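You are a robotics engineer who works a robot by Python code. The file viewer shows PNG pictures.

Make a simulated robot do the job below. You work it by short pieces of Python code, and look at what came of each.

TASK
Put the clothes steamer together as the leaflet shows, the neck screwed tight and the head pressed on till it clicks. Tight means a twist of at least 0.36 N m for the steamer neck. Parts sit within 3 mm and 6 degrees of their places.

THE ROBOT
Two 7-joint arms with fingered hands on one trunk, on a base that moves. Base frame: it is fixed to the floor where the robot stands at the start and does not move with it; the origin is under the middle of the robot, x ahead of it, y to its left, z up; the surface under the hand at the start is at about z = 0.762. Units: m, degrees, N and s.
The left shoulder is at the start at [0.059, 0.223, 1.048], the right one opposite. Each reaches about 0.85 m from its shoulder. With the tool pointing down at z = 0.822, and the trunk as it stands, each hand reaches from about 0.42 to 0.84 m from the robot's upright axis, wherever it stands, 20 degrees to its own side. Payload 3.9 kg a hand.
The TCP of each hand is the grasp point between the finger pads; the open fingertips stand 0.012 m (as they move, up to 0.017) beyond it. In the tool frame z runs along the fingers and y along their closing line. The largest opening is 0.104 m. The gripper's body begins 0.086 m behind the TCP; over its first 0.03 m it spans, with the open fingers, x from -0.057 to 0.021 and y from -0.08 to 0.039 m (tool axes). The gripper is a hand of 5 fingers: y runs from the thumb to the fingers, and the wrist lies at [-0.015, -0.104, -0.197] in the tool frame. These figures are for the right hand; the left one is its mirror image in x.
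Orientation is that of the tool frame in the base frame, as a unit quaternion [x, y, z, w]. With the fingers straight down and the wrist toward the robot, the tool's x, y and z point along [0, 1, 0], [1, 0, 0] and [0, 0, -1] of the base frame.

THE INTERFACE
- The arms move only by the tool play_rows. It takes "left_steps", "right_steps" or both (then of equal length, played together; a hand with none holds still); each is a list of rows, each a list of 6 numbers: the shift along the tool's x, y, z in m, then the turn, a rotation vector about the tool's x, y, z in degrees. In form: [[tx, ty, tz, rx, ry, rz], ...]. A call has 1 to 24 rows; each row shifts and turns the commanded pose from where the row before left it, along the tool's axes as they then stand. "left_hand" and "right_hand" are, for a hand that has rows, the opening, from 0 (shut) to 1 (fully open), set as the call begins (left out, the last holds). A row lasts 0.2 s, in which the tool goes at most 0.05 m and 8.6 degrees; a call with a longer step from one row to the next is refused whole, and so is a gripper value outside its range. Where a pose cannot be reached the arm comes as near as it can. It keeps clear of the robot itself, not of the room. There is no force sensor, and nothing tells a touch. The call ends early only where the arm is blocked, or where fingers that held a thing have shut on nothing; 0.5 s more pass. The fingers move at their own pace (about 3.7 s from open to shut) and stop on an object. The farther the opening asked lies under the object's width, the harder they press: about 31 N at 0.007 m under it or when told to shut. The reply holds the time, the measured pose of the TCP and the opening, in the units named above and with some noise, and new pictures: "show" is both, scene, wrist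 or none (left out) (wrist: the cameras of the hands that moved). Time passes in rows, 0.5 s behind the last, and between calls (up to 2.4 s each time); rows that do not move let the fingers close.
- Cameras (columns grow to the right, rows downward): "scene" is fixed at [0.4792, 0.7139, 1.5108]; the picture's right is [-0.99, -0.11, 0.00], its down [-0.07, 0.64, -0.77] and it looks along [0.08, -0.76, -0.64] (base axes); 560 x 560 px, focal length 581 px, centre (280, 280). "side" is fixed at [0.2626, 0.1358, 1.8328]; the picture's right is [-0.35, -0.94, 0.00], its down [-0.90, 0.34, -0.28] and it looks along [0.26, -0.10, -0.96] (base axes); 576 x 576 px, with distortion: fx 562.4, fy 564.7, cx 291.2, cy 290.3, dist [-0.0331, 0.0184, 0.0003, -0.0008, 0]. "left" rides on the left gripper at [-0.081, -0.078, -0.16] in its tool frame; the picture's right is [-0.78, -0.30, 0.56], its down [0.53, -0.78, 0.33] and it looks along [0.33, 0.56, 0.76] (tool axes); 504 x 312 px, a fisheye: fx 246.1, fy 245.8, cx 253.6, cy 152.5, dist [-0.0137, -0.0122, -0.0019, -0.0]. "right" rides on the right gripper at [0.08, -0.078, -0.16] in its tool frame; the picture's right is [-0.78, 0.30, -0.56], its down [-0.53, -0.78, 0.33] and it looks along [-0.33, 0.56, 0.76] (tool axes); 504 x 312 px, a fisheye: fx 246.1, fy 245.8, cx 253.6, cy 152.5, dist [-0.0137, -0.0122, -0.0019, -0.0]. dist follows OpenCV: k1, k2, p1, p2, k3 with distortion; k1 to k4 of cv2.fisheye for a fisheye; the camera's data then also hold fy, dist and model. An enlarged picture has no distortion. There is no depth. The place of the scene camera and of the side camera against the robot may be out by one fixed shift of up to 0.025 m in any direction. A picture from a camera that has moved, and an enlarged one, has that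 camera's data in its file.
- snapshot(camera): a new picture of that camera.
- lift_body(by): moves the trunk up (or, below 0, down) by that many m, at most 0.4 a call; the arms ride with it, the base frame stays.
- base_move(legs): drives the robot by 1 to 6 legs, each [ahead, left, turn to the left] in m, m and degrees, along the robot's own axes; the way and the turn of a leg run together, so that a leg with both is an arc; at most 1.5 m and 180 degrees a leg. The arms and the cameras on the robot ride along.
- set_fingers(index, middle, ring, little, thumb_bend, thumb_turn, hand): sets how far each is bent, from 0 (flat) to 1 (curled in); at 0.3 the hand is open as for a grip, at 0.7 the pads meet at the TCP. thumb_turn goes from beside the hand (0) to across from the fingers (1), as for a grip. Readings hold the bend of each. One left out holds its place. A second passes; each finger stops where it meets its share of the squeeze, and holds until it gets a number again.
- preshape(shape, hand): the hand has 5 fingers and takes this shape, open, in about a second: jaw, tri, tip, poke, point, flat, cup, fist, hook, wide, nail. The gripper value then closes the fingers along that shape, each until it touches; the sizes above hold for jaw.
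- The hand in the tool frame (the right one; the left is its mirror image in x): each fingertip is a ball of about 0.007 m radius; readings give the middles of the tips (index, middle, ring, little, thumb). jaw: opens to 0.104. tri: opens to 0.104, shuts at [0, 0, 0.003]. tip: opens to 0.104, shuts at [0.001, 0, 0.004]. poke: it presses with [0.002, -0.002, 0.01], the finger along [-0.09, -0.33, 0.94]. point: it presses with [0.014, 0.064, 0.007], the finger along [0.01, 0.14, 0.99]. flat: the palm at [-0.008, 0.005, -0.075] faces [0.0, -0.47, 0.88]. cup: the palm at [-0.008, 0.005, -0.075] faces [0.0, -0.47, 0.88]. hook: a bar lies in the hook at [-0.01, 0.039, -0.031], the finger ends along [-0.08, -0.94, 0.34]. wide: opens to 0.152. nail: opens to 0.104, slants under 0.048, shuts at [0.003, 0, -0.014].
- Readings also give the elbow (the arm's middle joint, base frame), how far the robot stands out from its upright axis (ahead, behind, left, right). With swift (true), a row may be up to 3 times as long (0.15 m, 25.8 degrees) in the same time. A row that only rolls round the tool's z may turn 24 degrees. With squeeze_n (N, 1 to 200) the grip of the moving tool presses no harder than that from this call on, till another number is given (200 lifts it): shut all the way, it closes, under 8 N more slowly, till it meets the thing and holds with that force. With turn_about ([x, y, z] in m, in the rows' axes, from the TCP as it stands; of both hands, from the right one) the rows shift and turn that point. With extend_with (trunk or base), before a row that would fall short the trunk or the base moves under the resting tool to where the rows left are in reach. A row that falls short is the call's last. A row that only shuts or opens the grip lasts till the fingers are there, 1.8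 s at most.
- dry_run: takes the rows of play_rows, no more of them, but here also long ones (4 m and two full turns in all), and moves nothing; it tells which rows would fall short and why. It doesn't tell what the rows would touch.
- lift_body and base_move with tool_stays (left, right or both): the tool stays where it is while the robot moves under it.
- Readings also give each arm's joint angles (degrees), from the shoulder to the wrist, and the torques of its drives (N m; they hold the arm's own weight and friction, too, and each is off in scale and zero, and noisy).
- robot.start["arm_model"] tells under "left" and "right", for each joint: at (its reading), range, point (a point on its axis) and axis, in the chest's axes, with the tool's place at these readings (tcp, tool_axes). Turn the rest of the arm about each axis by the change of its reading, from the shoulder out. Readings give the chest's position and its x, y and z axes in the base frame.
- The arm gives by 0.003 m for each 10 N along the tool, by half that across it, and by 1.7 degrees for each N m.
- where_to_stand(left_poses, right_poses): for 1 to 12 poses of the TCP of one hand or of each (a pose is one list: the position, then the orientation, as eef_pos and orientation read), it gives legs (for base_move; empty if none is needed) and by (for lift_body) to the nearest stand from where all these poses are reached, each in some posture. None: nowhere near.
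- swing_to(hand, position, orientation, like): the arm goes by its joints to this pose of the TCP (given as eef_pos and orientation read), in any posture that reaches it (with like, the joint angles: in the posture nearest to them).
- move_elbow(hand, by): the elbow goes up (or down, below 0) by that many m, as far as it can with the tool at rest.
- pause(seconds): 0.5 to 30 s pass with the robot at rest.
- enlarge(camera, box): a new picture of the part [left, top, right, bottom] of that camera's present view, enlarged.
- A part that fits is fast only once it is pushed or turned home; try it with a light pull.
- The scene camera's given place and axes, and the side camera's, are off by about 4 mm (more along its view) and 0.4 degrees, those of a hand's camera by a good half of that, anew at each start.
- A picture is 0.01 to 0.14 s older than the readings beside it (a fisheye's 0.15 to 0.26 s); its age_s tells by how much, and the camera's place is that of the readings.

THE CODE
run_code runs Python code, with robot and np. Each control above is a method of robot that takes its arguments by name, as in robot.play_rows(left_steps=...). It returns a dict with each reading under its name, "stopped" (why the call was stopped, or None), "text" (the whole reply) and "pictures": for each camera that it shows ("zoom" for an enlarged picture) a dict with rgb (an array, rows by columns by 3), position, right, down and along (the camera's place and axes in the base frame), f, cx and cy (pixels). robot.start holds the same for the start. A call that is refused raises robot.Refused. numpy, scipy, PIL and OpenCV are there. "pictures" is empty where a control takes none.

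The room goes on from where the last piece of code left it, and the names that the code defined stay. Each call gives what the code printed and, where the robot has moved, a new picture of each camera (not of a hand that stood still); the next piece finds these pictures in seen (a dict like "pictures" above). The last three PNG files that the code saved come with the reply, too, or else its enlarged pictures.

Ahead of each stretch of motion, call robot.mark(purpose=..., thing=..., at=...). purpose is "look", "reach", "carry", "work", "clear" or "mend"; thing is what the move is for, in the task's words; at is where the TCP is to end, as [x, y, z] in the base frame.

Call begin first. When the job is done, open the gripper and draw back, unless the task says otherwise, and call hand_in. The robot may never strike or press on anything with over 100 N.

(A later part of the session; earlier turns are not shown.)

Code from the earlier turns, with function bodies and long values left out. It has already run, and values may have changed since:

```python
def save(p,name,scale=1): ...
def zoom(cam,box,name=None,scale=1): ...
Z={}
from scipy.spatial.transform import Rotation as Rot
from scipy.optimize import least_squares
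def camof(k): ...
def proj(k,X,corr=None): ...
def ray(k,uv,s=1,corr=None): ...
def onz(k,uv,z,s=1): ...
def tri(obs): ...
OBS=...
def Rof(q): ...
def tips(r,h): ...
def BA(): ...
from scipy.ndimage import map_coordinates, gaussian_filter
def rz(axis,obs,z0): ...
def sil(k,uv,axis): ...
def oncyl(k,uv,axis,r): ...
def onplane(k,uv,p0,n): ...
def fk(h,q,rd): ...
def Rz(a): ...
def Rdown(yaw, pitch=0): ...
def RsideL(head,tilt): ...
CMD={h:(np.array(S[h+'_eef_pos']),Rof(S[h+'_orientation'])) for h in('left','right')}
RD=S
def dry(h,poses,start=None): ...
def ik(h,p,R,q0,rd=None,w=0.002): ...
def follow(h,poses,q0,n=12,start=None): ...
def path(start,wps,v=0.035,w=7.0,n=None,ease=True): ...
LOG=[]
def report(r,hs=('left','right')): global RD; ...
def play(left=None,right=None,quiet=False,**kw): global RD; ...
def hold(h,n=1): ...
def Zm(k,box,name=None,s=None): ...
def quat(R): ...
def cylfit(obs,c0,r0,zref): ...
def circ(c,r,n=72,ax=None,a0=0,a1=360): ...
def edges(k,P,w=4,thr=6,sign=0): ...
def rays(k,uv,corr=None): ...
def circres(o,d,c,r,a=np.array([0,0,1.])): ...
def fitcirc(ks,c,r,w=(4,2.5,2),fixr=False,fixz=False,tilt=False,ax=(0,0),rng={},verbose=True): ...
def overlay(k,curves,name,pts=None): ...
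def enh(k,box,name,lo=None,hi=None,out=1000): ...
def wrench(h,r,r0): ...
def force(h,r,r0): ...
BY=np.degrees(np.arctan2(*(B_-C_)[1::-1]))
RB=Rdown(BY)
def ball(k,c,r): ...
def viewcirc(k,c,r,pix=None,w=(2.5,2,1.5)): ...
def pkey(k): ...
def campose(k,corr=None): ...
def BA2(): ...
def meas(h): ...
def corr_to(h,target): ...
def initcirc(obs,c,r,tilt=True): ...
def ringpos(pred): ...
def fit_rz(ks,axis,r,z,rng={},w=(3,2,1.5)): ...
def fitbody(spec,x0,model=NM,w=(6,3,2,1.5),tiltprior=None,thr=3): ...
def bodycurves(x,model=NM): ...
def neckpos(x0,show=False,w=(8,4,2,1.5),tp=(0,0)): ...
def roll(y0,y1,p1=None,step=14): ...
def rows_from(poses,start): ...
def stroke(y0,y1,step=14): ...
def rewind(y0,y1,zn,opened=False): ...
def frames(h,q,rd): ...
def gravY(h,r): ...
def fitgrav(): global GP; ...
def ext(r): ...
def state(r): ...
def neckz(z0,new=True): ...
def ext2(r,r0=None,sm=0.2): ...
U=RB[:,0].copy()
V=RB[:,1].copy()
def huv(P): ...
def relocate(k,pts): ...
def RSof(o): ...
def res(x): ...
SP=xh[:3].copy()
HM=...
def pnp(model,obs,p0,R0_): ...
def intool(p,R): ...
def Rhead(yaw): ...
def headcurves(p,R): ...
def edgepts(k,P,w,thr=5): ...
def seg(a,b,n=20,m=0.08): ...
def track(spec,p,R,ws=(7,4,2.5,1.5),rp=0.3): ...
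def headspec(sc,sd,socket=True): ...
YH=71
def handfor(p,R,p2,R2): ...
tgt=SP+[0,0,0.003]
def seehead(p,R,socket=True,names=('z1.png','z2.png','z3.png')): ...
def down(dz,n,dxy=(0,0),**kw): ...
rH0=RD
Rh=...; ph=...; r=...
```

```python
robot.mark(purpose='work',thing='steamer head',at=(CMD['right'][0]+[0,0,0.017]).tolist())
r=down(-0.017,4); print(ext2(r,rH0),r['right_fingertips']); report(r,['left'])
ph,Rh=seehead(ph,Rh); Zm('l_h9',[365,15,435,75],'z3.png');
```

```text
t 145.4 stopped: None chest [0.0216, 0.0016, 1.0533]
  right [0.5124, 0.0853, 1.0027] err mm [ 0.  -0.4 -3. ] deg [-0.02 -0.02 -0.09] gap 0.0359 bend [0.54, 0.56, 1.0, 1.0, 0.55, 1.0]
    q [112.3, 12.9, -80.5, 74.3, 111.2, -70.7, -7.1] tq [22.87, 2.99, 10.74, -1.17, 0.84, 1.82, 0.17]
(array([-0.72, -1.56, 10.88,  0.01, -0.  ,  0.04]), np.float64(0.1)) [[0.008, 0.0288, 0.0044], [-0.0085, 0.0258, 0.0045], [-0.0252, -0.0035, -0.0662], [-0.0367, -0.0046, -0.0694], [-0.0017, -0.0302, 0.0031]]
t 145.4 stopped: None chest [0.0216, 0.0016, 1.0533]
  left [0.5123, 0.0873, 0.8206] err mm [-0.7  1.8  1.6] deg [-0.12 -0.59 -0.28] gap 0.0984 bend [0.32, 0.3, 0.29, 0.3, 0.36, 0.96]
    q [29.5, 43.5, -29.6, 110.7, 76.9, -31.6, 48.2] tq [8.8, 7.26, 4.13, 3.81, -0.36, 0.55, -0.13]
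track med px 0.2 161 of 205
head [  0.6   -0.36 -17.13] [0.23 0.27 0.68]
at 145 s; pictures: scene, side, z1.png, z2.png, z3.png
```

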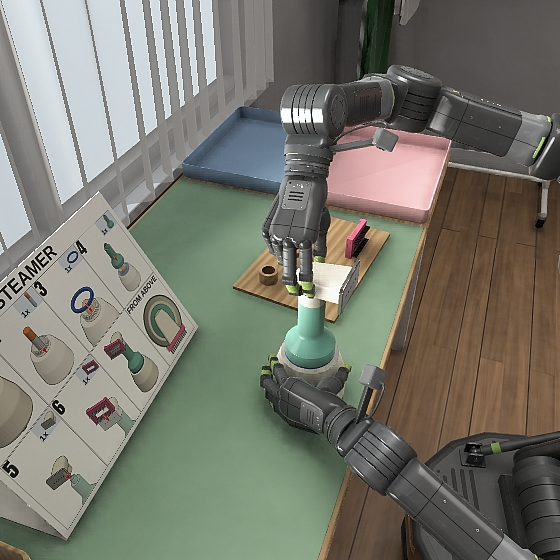

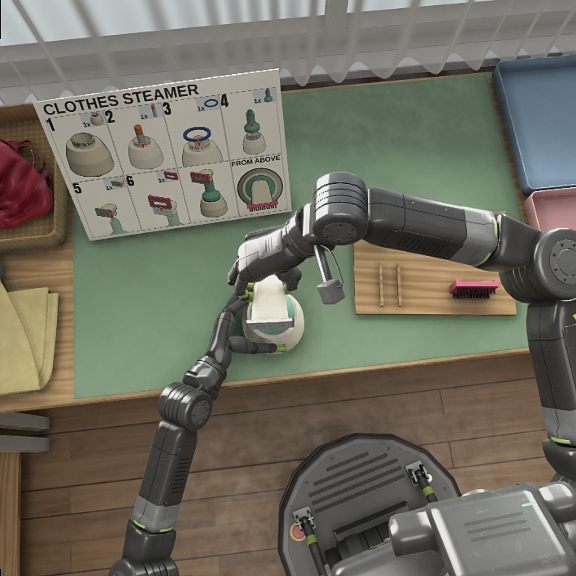

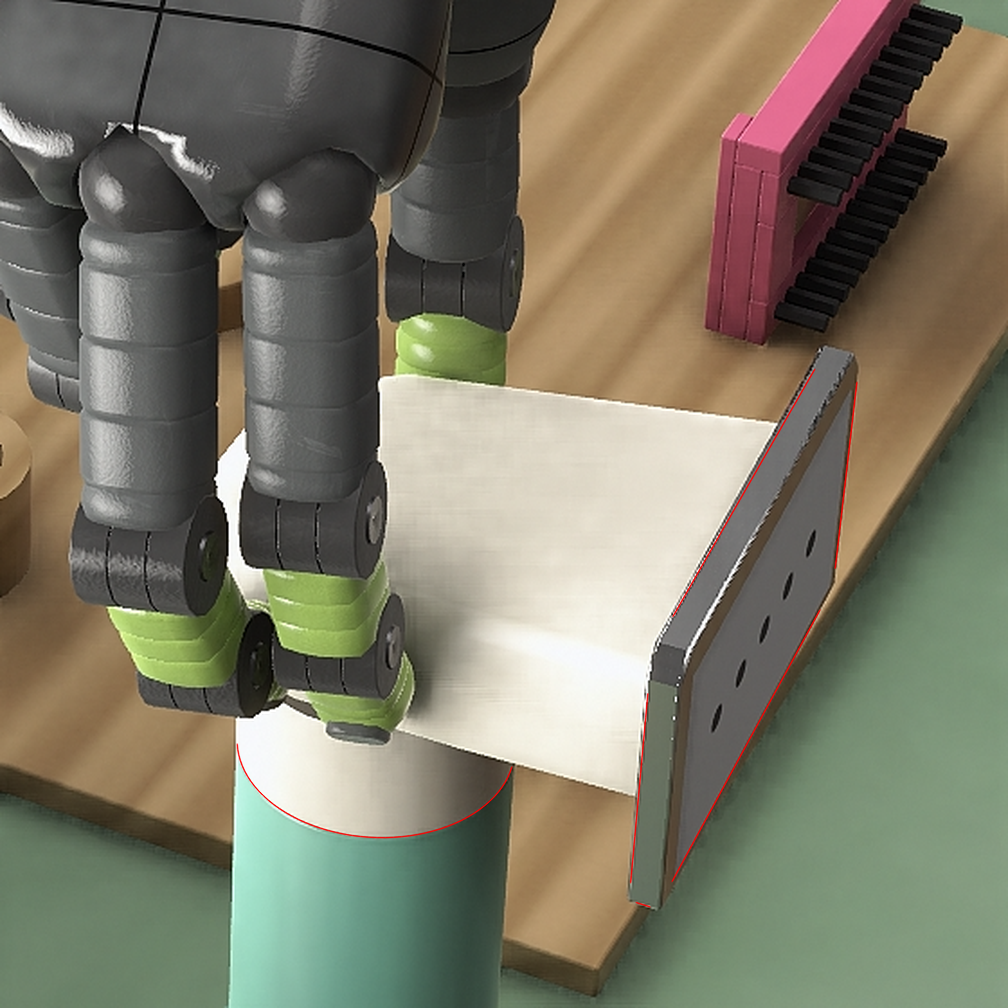

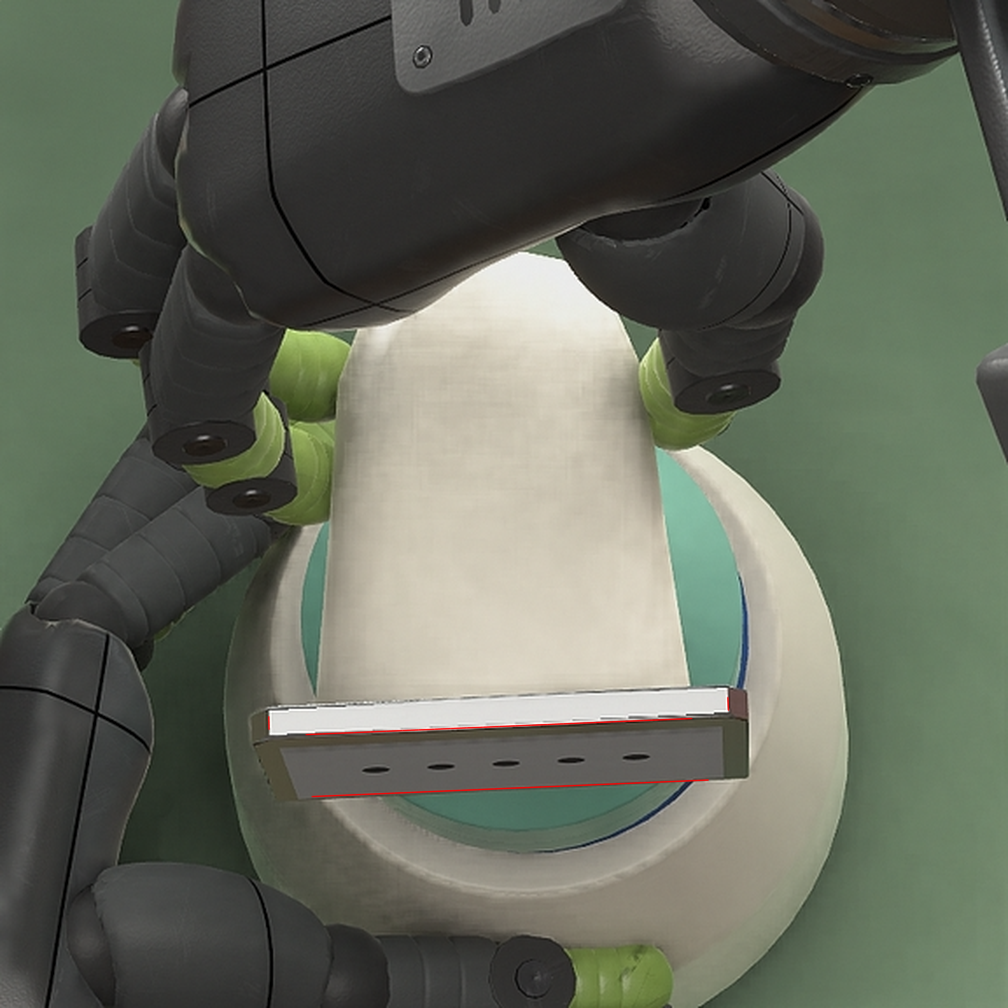

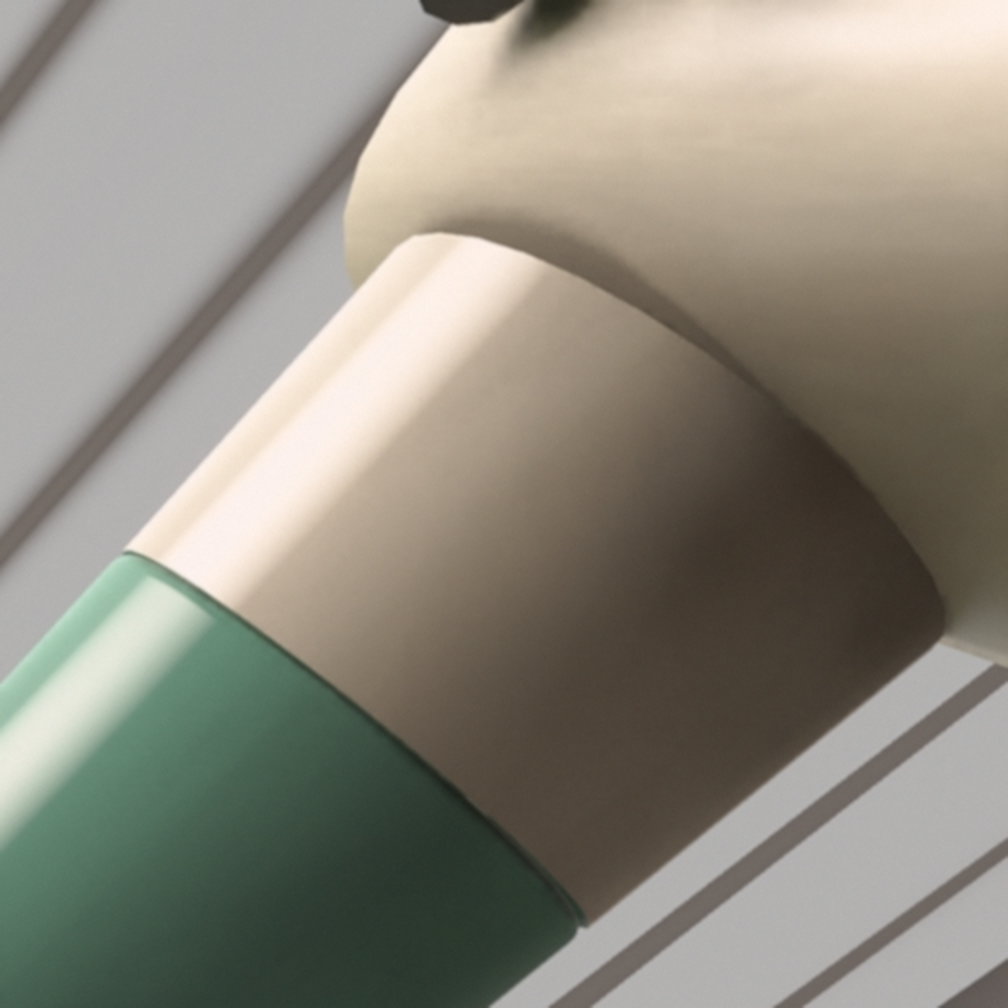

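```python
bp={n:tri(OBS[n])[0] for n in('bFL','bFR','bBL','bBR')}
BC=np.mean(list(bp.values()),0); print(BC,{n:np.array([(X-BC)@U,(X-BC)@V,X[2]-BC[2]]).round(4) for n,X in bp.items()})
for n,o in {'ML':{'sd_brush':(258,381),'r_brush':(432,252),'sc_head':(717,617)},'FLb':{'sd_brush':(177,525),'r_brush':(316,277),'sc_head':(743,830)},'BLb':{'sd_brush':(170,449),'r_brush':(386,206),'sc_head':(682,813)},'LipL':{'sd_brush':(314,361),'r_brush':(492,272),'sc_head':(717,590)}}.items():
    X,e=tri(o); print(n,np.array([(X-BC)@U,(X-BC)@V,X[2]-BC[2]]).round(4),[float(a) for a in e])
for uv in((700,613),(717,617),(742,655),(729,790),(699,800),(760,655)):
    X=onplane('sc_head',uv,bp['bBL'],V); print(uv,np.array([(X-BC)@U,X[2]-BC[2]]).round(4))
robot.mark(purpose='clear',thing='steamer head',at=(CMD['right'][0]+[0,0,0.045]).tolist())
r=down(0.004,1,quiet=True)
r=play(right=hold('right',1),right_hand=0.85); assert r['right_finger_gap']>0.07
p0,R_=CMD['right']; preB=BC+[0,0,0.05]
robot.mark(purpose='reach',thing='steamer brush',at=(BC-[0,0,0.003]).tolist())
r=play(right=path(CMD['right'],[(p0+[0,0,0.025],R_),(p0+[0,-0.008,0.05],R_),(np.array([0.495,-0.06,1.045]),RB),(np.array([0.45,-0.26,0.92]),RB),(preB,RB)],v=0.032),right_hand=1)
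r=robot.preshape(shape='tip',hand='right'); report(r,['right']); print(r['right_fingertips'])
ph,Rh=seehead(ph,Rh); Zm('r_b5',[130,110,320,300],'z3.png');
```

```text
[ 0.4374 -0.3076  0.8206] {'bFL': array([ 0.0066,  0.041 , -0.0004]), 'bFR': array([ 0.0064, -0.0411,  0.0002]), 'bBL': array([-0.0065,  0.0414,  0.0001]), 'bBR': array([-0.0065, -0.0413,  0.0001])}
ML [-0.0031  0.0413  0.0002] [0.2, 0.1, 0.2]
FLb [ 0.0066  0.0415 -0.049 ] [0.3, 0.1, 0.2]
BLb [-0.0065  0.0415 -0.0493] [0.3, 0.2, 0.1]
LipL [-0.0067  0.0322 -0.0002] [0.1, 0.2, 0.2]
(700, 613) [-0.0064  0.0001]
(717, 617) [-0.0029  0.0003]
(742, 655) [ 0.003 -0.007]
(729, 790) [ 0.003  -0.0403]
(699, 800) [-0.0031 -0.045 ]
(760, 655) [ 0.0067 -0.0057]
t 147.7 stopped: None chest [0.0202, 0.0004, 1.0542]
  right [0.5129, 0.0845, 1.0019] err mm [ 0.5 -1.2  0.2] deg [ 0.07 -0.15 -0.09] gap 0.0867 bend [0.36, 0.36, 0.95, 0.97, 0.37, 0.98]
    q [112.0, 12.8, -80.5, 74.2, 111.1, -70.6, -7.2] tq [17.81, 2.32, 6.54, -0.72, 0.22, 0.96, -0.07]
t 152.4 stopped: None chest [0.0193, -0.001, 1.0557]
  right [0.4372, -0.3093, 0.8712] err mm [-0.2 -1.7  0.6] deg [ 0.36  0.05 -0.12] gap 0.0994 bend [0.3, 0.3, 0.95, 0.96, 0.33, 0.97]
    q [94.3, 79.2, -80.2, 108.4, 115.4, -66.5, -44.0] tq [9.33, 1.47, 6.64, 0.06, 0.4, 0.84, -0.04]
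t 153.3 stopped: None chest [0.0193, -0.001, 1.0557]
  right [0.4372, -0.3092, 0.8712] err mm [-0.2 -1.6  0.6] deg [ 0.36  0.05 -0.12] gap 0.1043 bend [0.3, 0.9, 0.95, 0.96, 0.3, 0.97]
    q [94.3, 79.2, -80.2, 108.4, 115.4, -66.5, -44.0] tq [9.84, 1.96, 7.05, -0.23, 0.48, 0.83, -0.01]
[[-0.0004, 0.0596, 0.0024], [-0.01, -0.0026, -0.0426], [-0.0251, -0.0073, -0.0555], [-0.0359, -0.0093, -0.0611], [-0.0002, -0.0597, 0.002]]
track med px 0.28 167 of 205
head [  0.18   0.54 -16.49] [-0.67  0.14  0.81]
at 153 s; pictures: scene, right, side, z1.png, z2.png, z3.png
```

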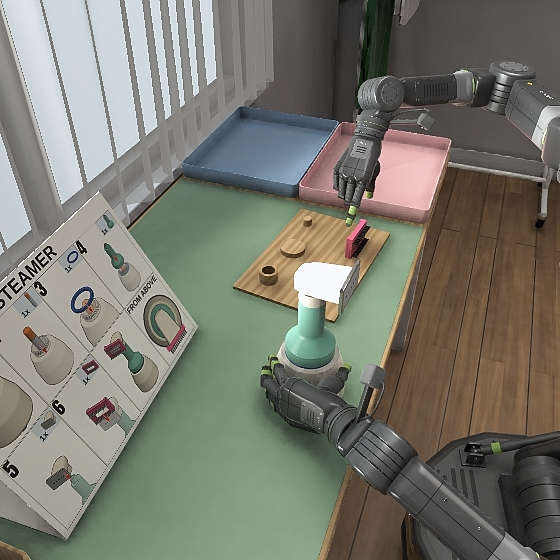

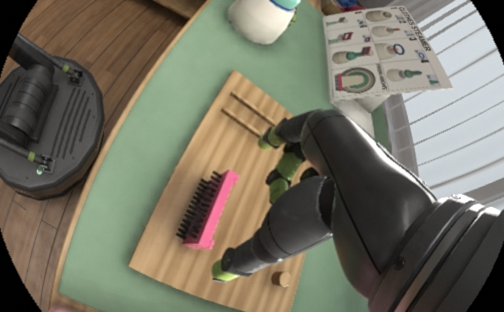

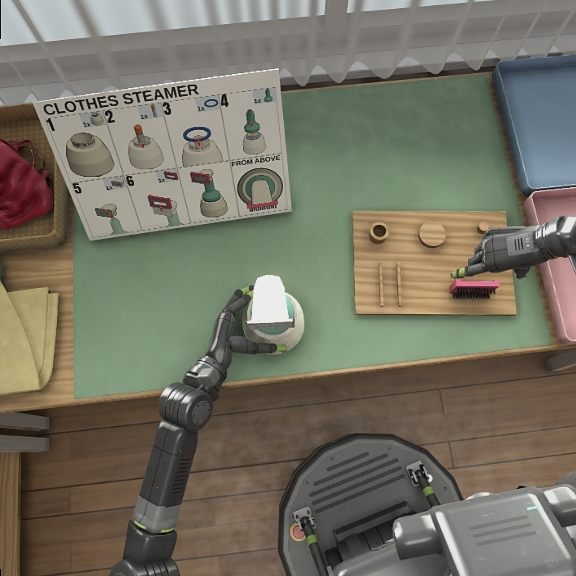

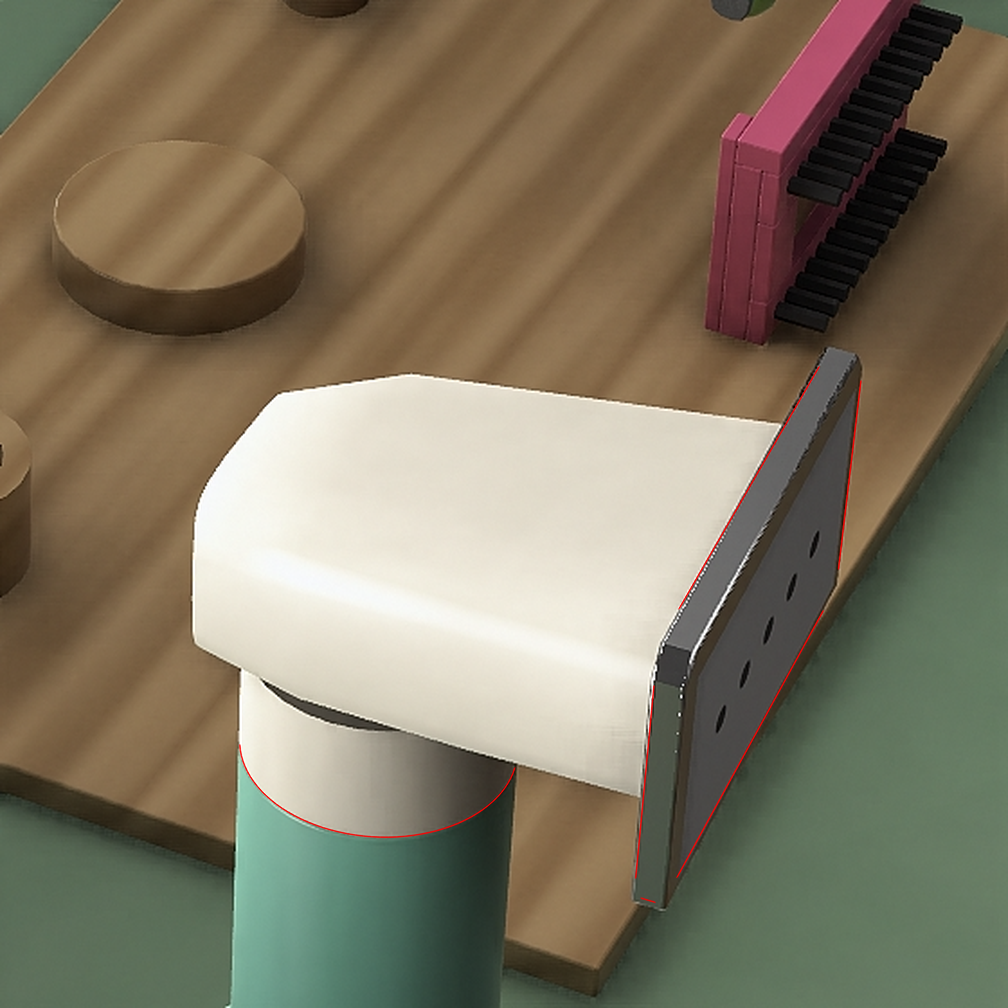

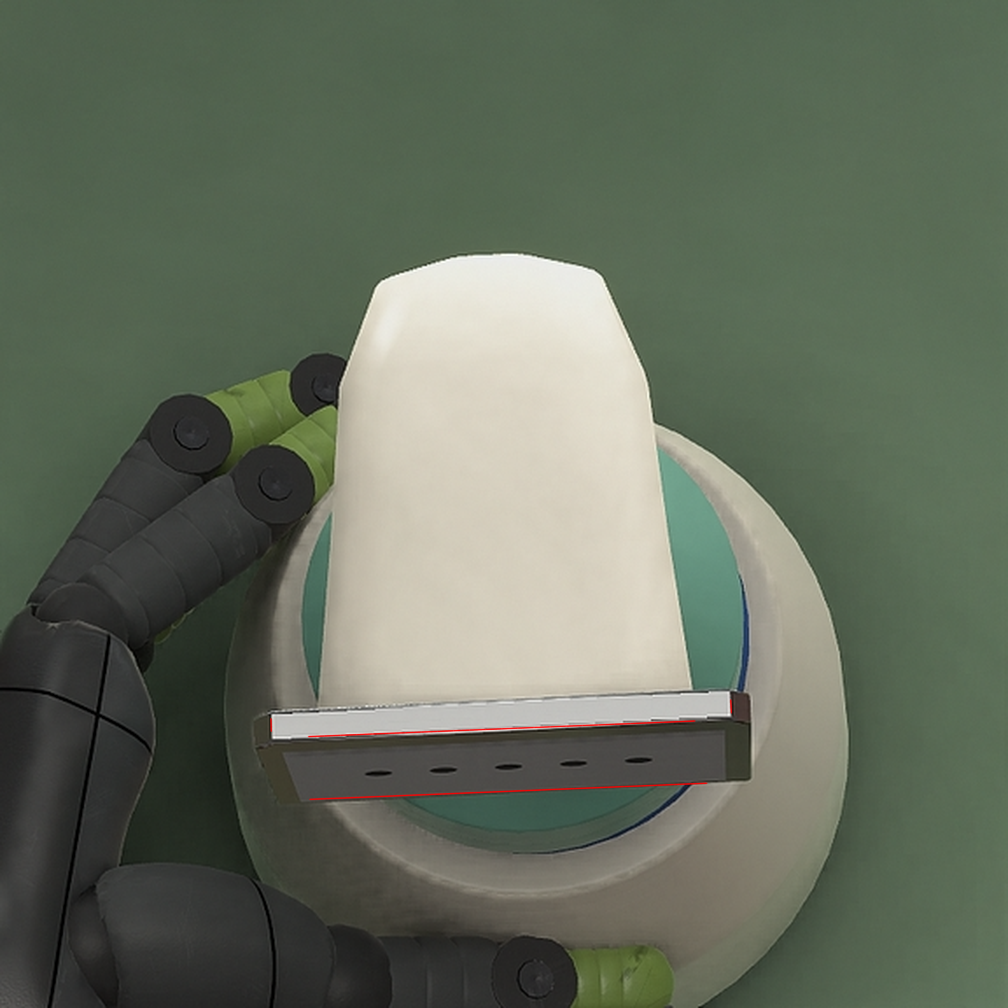

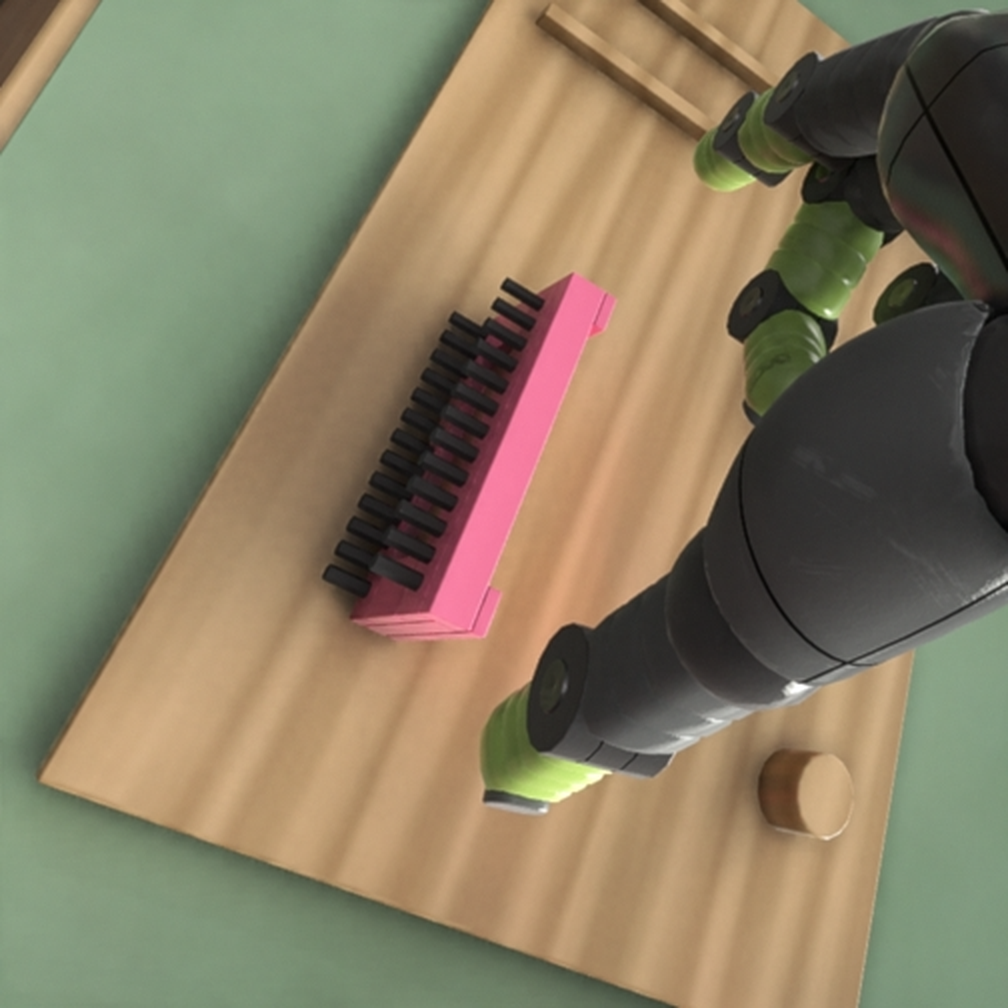

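```python
Zm('sc_p',[305,240,385,320]); Zm('sd_p',[230,280,310,360]); Zm('l_p',[400,0,504,110])
BM={}
for a,x in(('F',0.0065),('M',-0.003),('B',-0.0065)):
    for b,y in(('L',-0.0414),('R',0.0414)):
        BM[a+b]=(x,y,0); BM[a+b+'b']=(x,y,-0.0493)
BM['LipL']=(-0.0065,-0.0322,0); BM['LipR']=(-0.0065,0.0322,0)
p,R=pnp(BM,{'r_b5':{'FL':(576,272),'BL':(617,298),'FR':(429,615),'BR':(484,638),'FRb':(351,619),'LipR':(501,592)}},BC,Rhead(BY)); intool(p,R); intool(BC,Rhead(BY))
p2=np.mean([onz('r_b5',uv,BC[2],2) for uv in((576,272),(617,298),(429,615),(484,638))],0); intool(p2,R)
gB=corr_to('right',(p2+BC)/2); gB[2]=BC[2]-0.0042; gB=(gB+np.array([BC[0],BC[1],gB[2]]))/2; print(gB)
r=play(right=path(CMD['right'],[(gB,RB)],n=6),right_hand=0.93)
Zm('r_b6',[130,110,320,300],'z3.png'); Zm('sc_b6',[320,185,400,265],'z1.png'); Zm('sd_b6',[435,245,515,325],'z2.png'); print(r['right_fingertips'])
```

```text
pnp resid [0.29 0.18 0.42 0.08 0.06 0.32]
in tool [-1.7  2.3 49.6] [-0.08 -0.64  0.01]
in tool [ 0.2  1.3 50.6] [ 0.32 -0.18 -0.12]
in tool [-2.1  2.6 50.6] [-0.08 -0.64  0.01]
[ 0.4382 -0.3067  0.8164]
t 154.9 stopped: None chest [0.0194, -0.001, 1.0557]
  right [0.4376, -0.3067, 0.8169] err mm [-0.6  0.   0.5] deg [ 0.36  0.05 -0.12] gap 0.0955 bend [0.33, 0.93, 0.95, 0.96, 0.33, 0.98]
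    q [87.7, 78.7, -82.6, 108.0, 113.2, -59.3, -47.9] tq [9.42, 3.21, 6.78, 0.7, 0.39, 0.76, -0.05]
[[0.0002, 0.0539, 0.0035], [-0.0085, -0.0041, -0.0462], [-0.0244, -0.0078, -0.0551], [-0.0359, -0.0093, -0.0611], [0.0002, -0.0562, 0.0028]]
at 155 s; pictures: scene, right, side, z3.png, z1.png, z2.png
```

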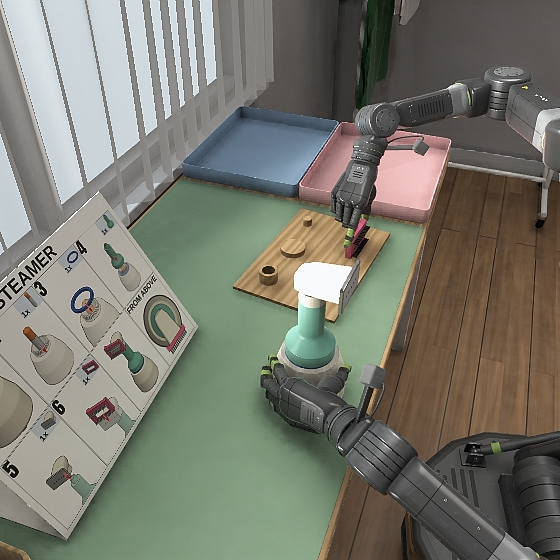

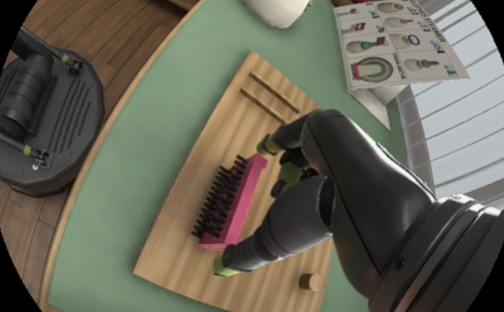

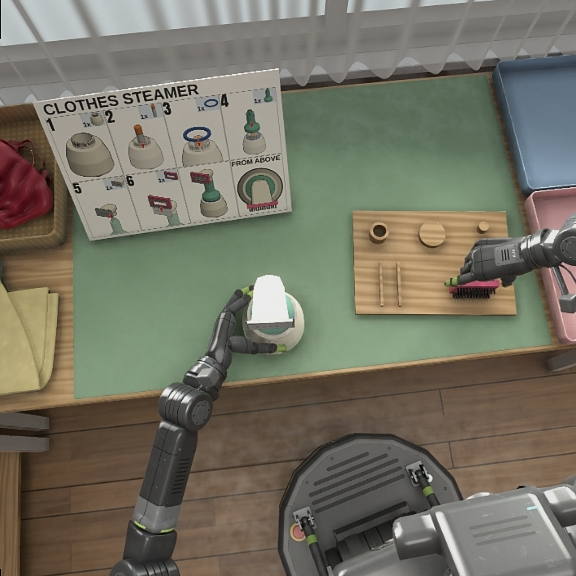

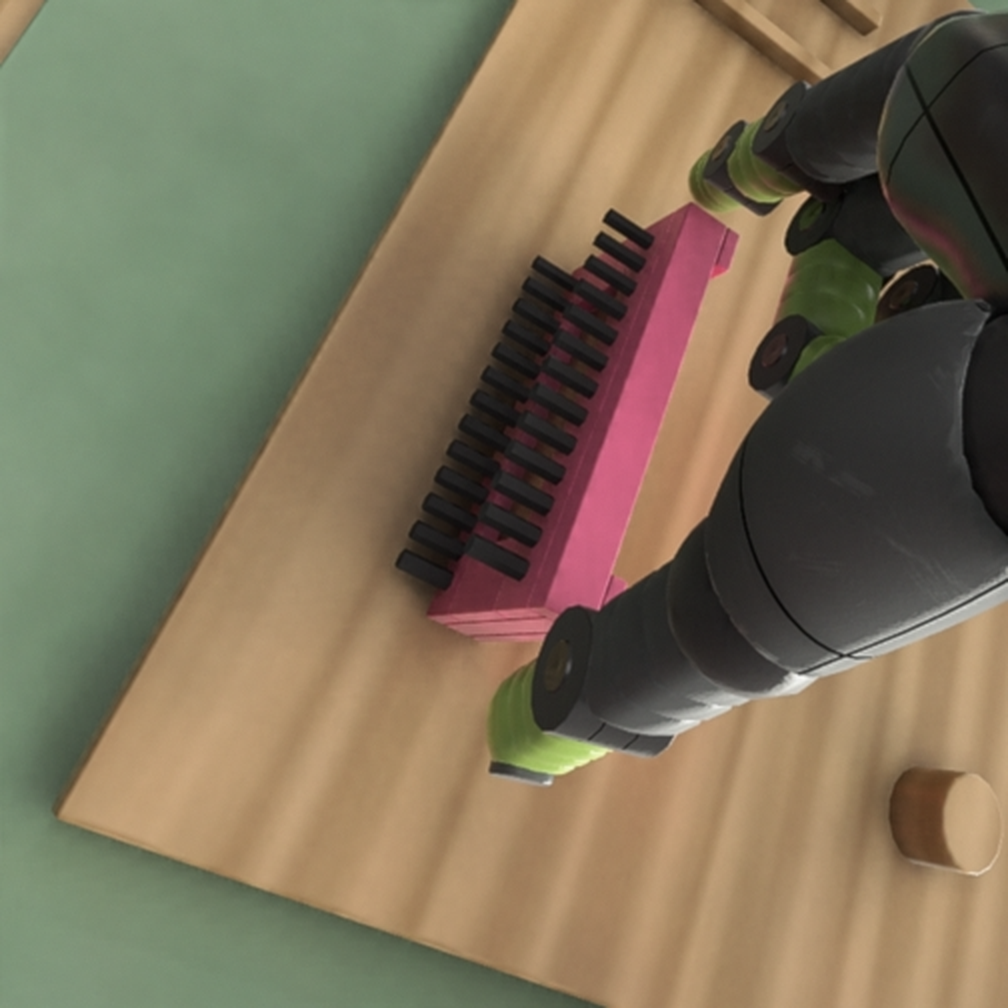

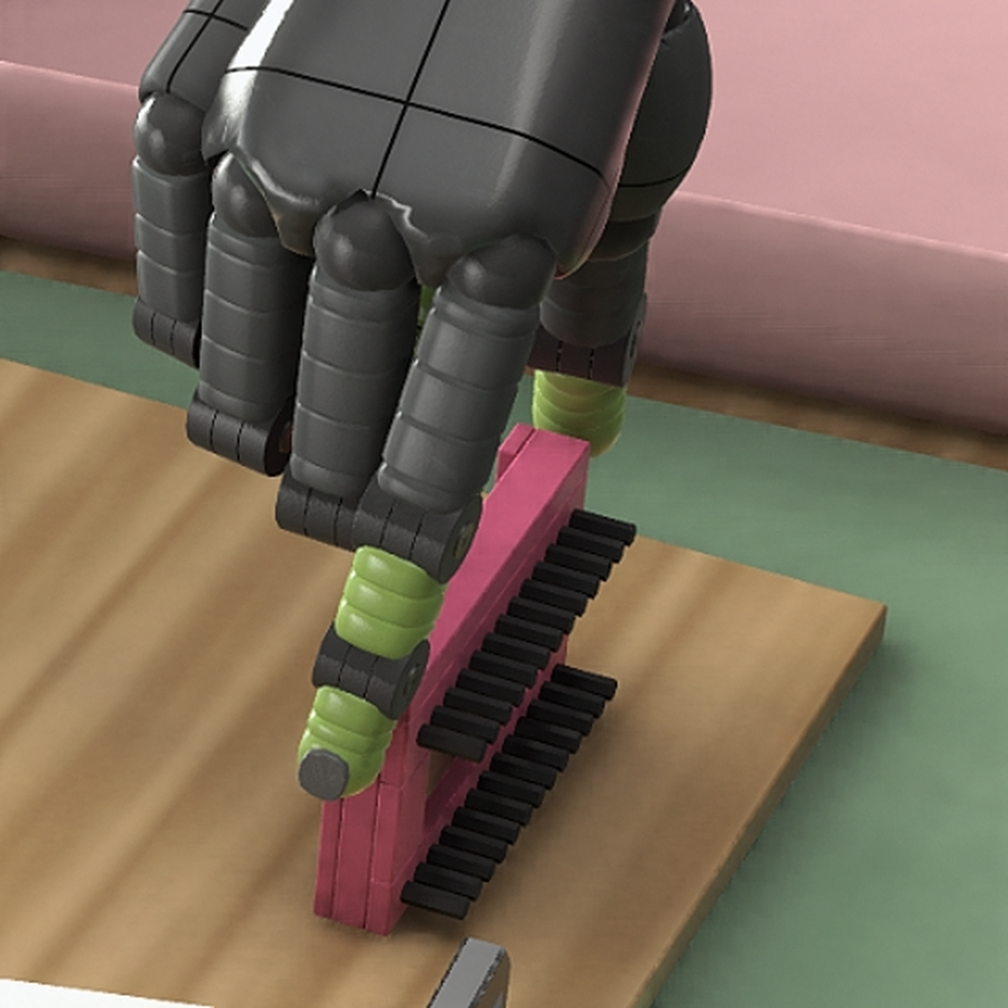

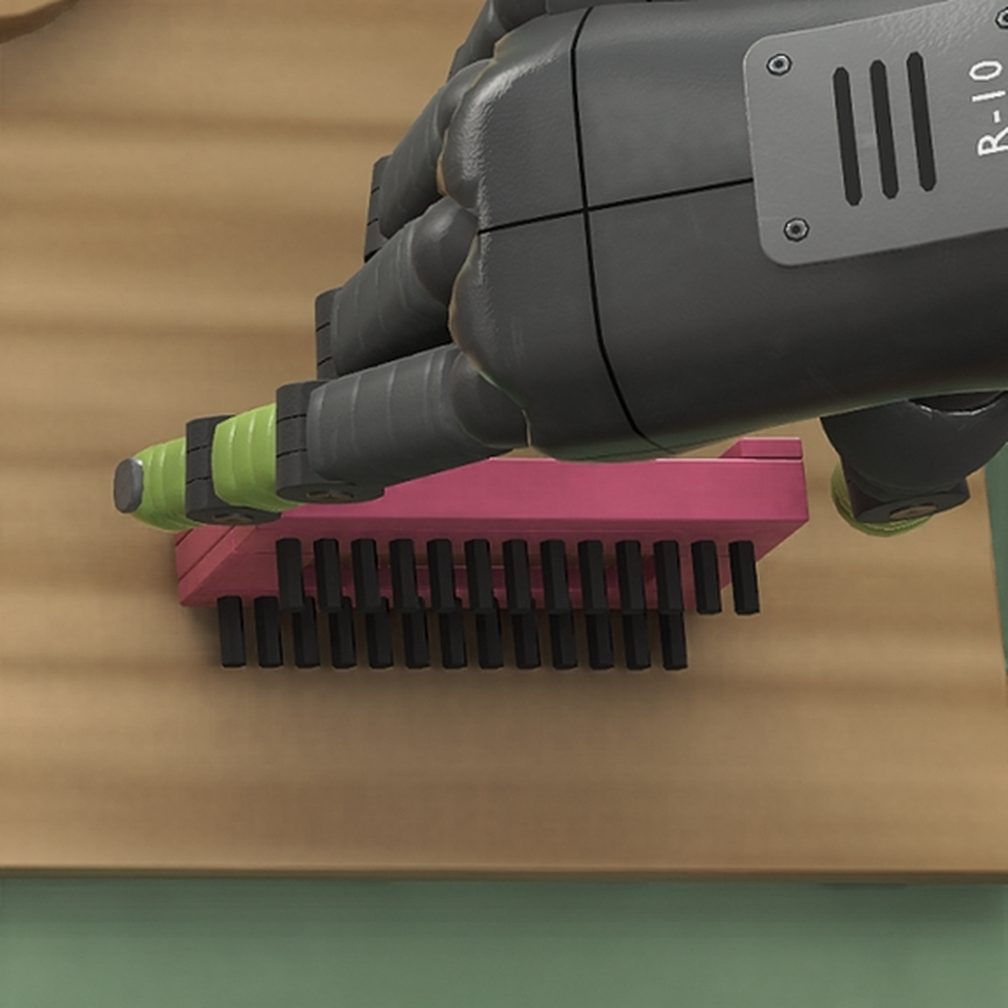

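```python
r=play(right=hold('right',1),right_hand=0,squeeze_n=15); print(r['right_fingertips'])
Zm('r_b7',[130,110,320,300],'z3.png')
if 0.068<r['right_finger_gap']<0.086:
    YP=71.8; PT=SP+Rhead(YP)@np.array([0.0527,0,0.0646-0.0172]); print(PT)
    upB=PT+[0,0,0.008+0.0493-0.0037]
    robot.mark(purpose='carry',thing='steamer brush',at=(PT+[0,0,0.001]).tolist())
    ps=[(gB+[0,0,d],RB) for d in(0.003,0.010,0.021,0.034,0.049,0.066)]+path((gB+[0,0,0.066],RB),[(np.array([0.441,-0.26,0.975]),RB),(np.array([0.453,-0.06,1.095]),Rdown(71)),(upB+[0,-0.015,0.017],Rdown(YP)),(upB+[0,0,0.006],Rdown(YP))],v=0.033,ease=False)+[(upB,Rdown(YP))]
    print(len(ps))
    r=play(right=ps); print(r['right_fingertips'])
    Zm('r_b8',[130,110,320,300],'z3.png'); Zm('sc_b8',[305,215,405,315],'z1.png'); Zm('sd_b8',[230,275,310,355],'z2.png')
```

```text
t 156.2 stopped: None chest [0.0193, -0.001, 1.0557]
  right [0.4376, -0.3069, 0.8173] err mm [-0.6 -0.2  0.9] deg [ 0.36  0.05 -0.23] gap 0.087 bend [0.37, 0.96, 0.98, 0.99, 0.39, 0.99]
    q [87.8, 78.7, -82.6, 108.0, 113.1, -59.3, -47.8] tq [9.67, 3.19, 7.15, 0.6, 0.51, 0.75, 0.01]
[[0.0003, 0.0475, 0.0044], [-0.0098, -0.0037, -0.0519], [-0.025, -0.0072, -0.0604], [-0.0362, -0.0076, -0.0659], [-0.0002, -0.0452, 0.0035]]
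at 156 s; pictures: scene, right, side, z3.png
```

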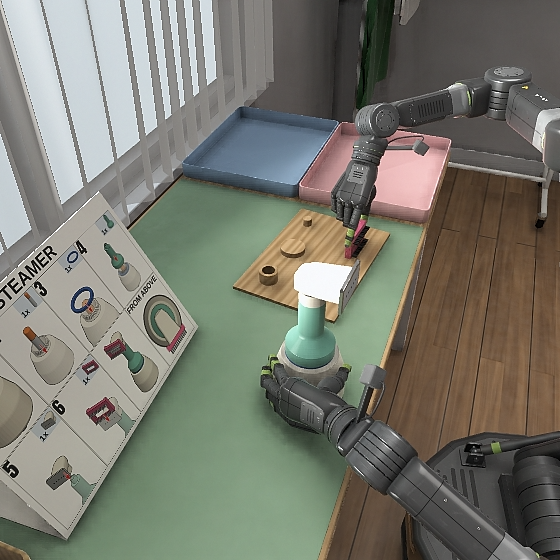

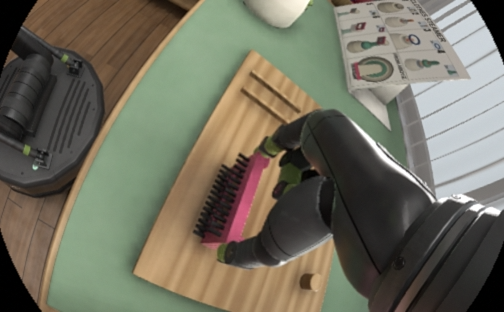

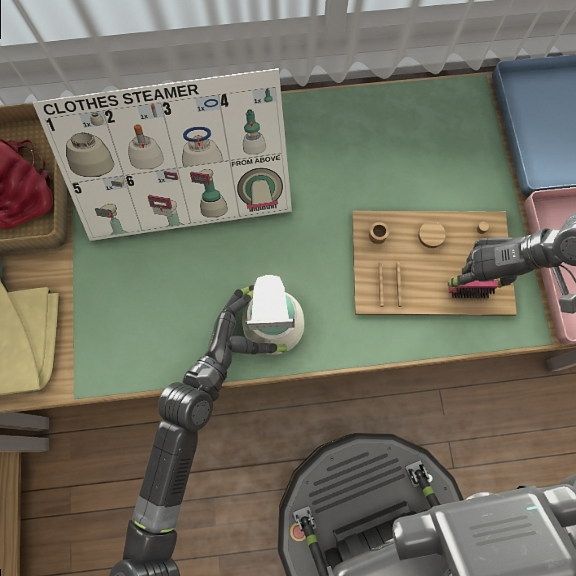

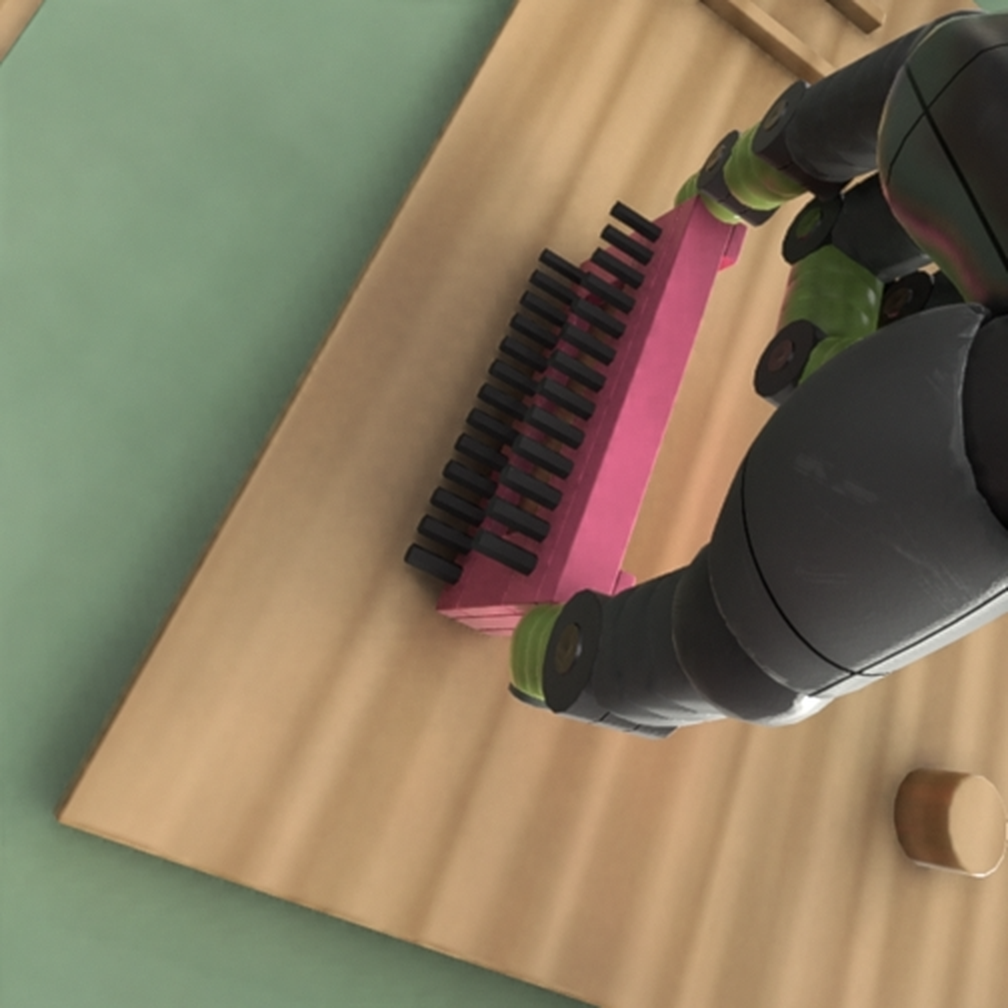

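```python
YP=71.8; PT=SP+Rhead(YP)@np.array([0.0527,0,0.0646-0.0172]); print(PT)
upB=PT+[0,0,0.008+0.0493-0.0037]-0.0015*V
robot.mark(purpose='carry',thing='steamer brush',at=(PT+[0,0,0.001]).tolist())
g=gB-0.0005*V
ps=[(g+[0,0,d],RB) for d in(0.003,0.010,0.021,0.034,0.049,0.066)]+path((g+[0,0,0.066],RB),[(np.array([0.441,-0.26,0.975]),RB),(np.array([0.453,-0.06,1.095]),Rdown(71)),(upB+[0,-0.015,0.017],Rdown(YP))],v=0.032,ease=False)+[(upB+[0,-0.003,0.008],Rdown(YP)),(upB,Rdown(YP))]
print(len(ps))
r=play(right=ps); print(r['right_fingertips'])
Zm('r_b8',[130,110,320,300],'z3.png'); Zm('sc_b8',[305,215,405,315],'z1.png'); Zm('sd_b8',[230,275,310,355],'z2.png')
```

```text
[0.4608 0.1002 1.027 ]
24
t 162.1 stopped: None chest [0.0204, 0.0024, 1.0532]
  right [0.4601, 0.0987, 1.0815] err mm [-0.1 -0.1  0.9] deg [ 0.04  0.23 -0.22] gap 0.0873 bend [0.37, 1.0, 1.0, 1.0, 0.39, 0.99]
    q [123.6, 13.4, -79.3, 83.6, 109.7, -70.7, 4.3] tq [15.47, 3.14, 6.69, -1.72, 0.02, 0.96, -0.11]
[[0.0004, 0.0481, 0.0064], [-0.0078, -0.0028, -0.0592], [-0.0249, -0.0045, -0.065], [-0.0371, -0.0056, -0.0699], [-0.001, -0.0464, 0.004]]
at 162 s; pictures: scene, right, side, z3.png, z1.png, z2.png
```

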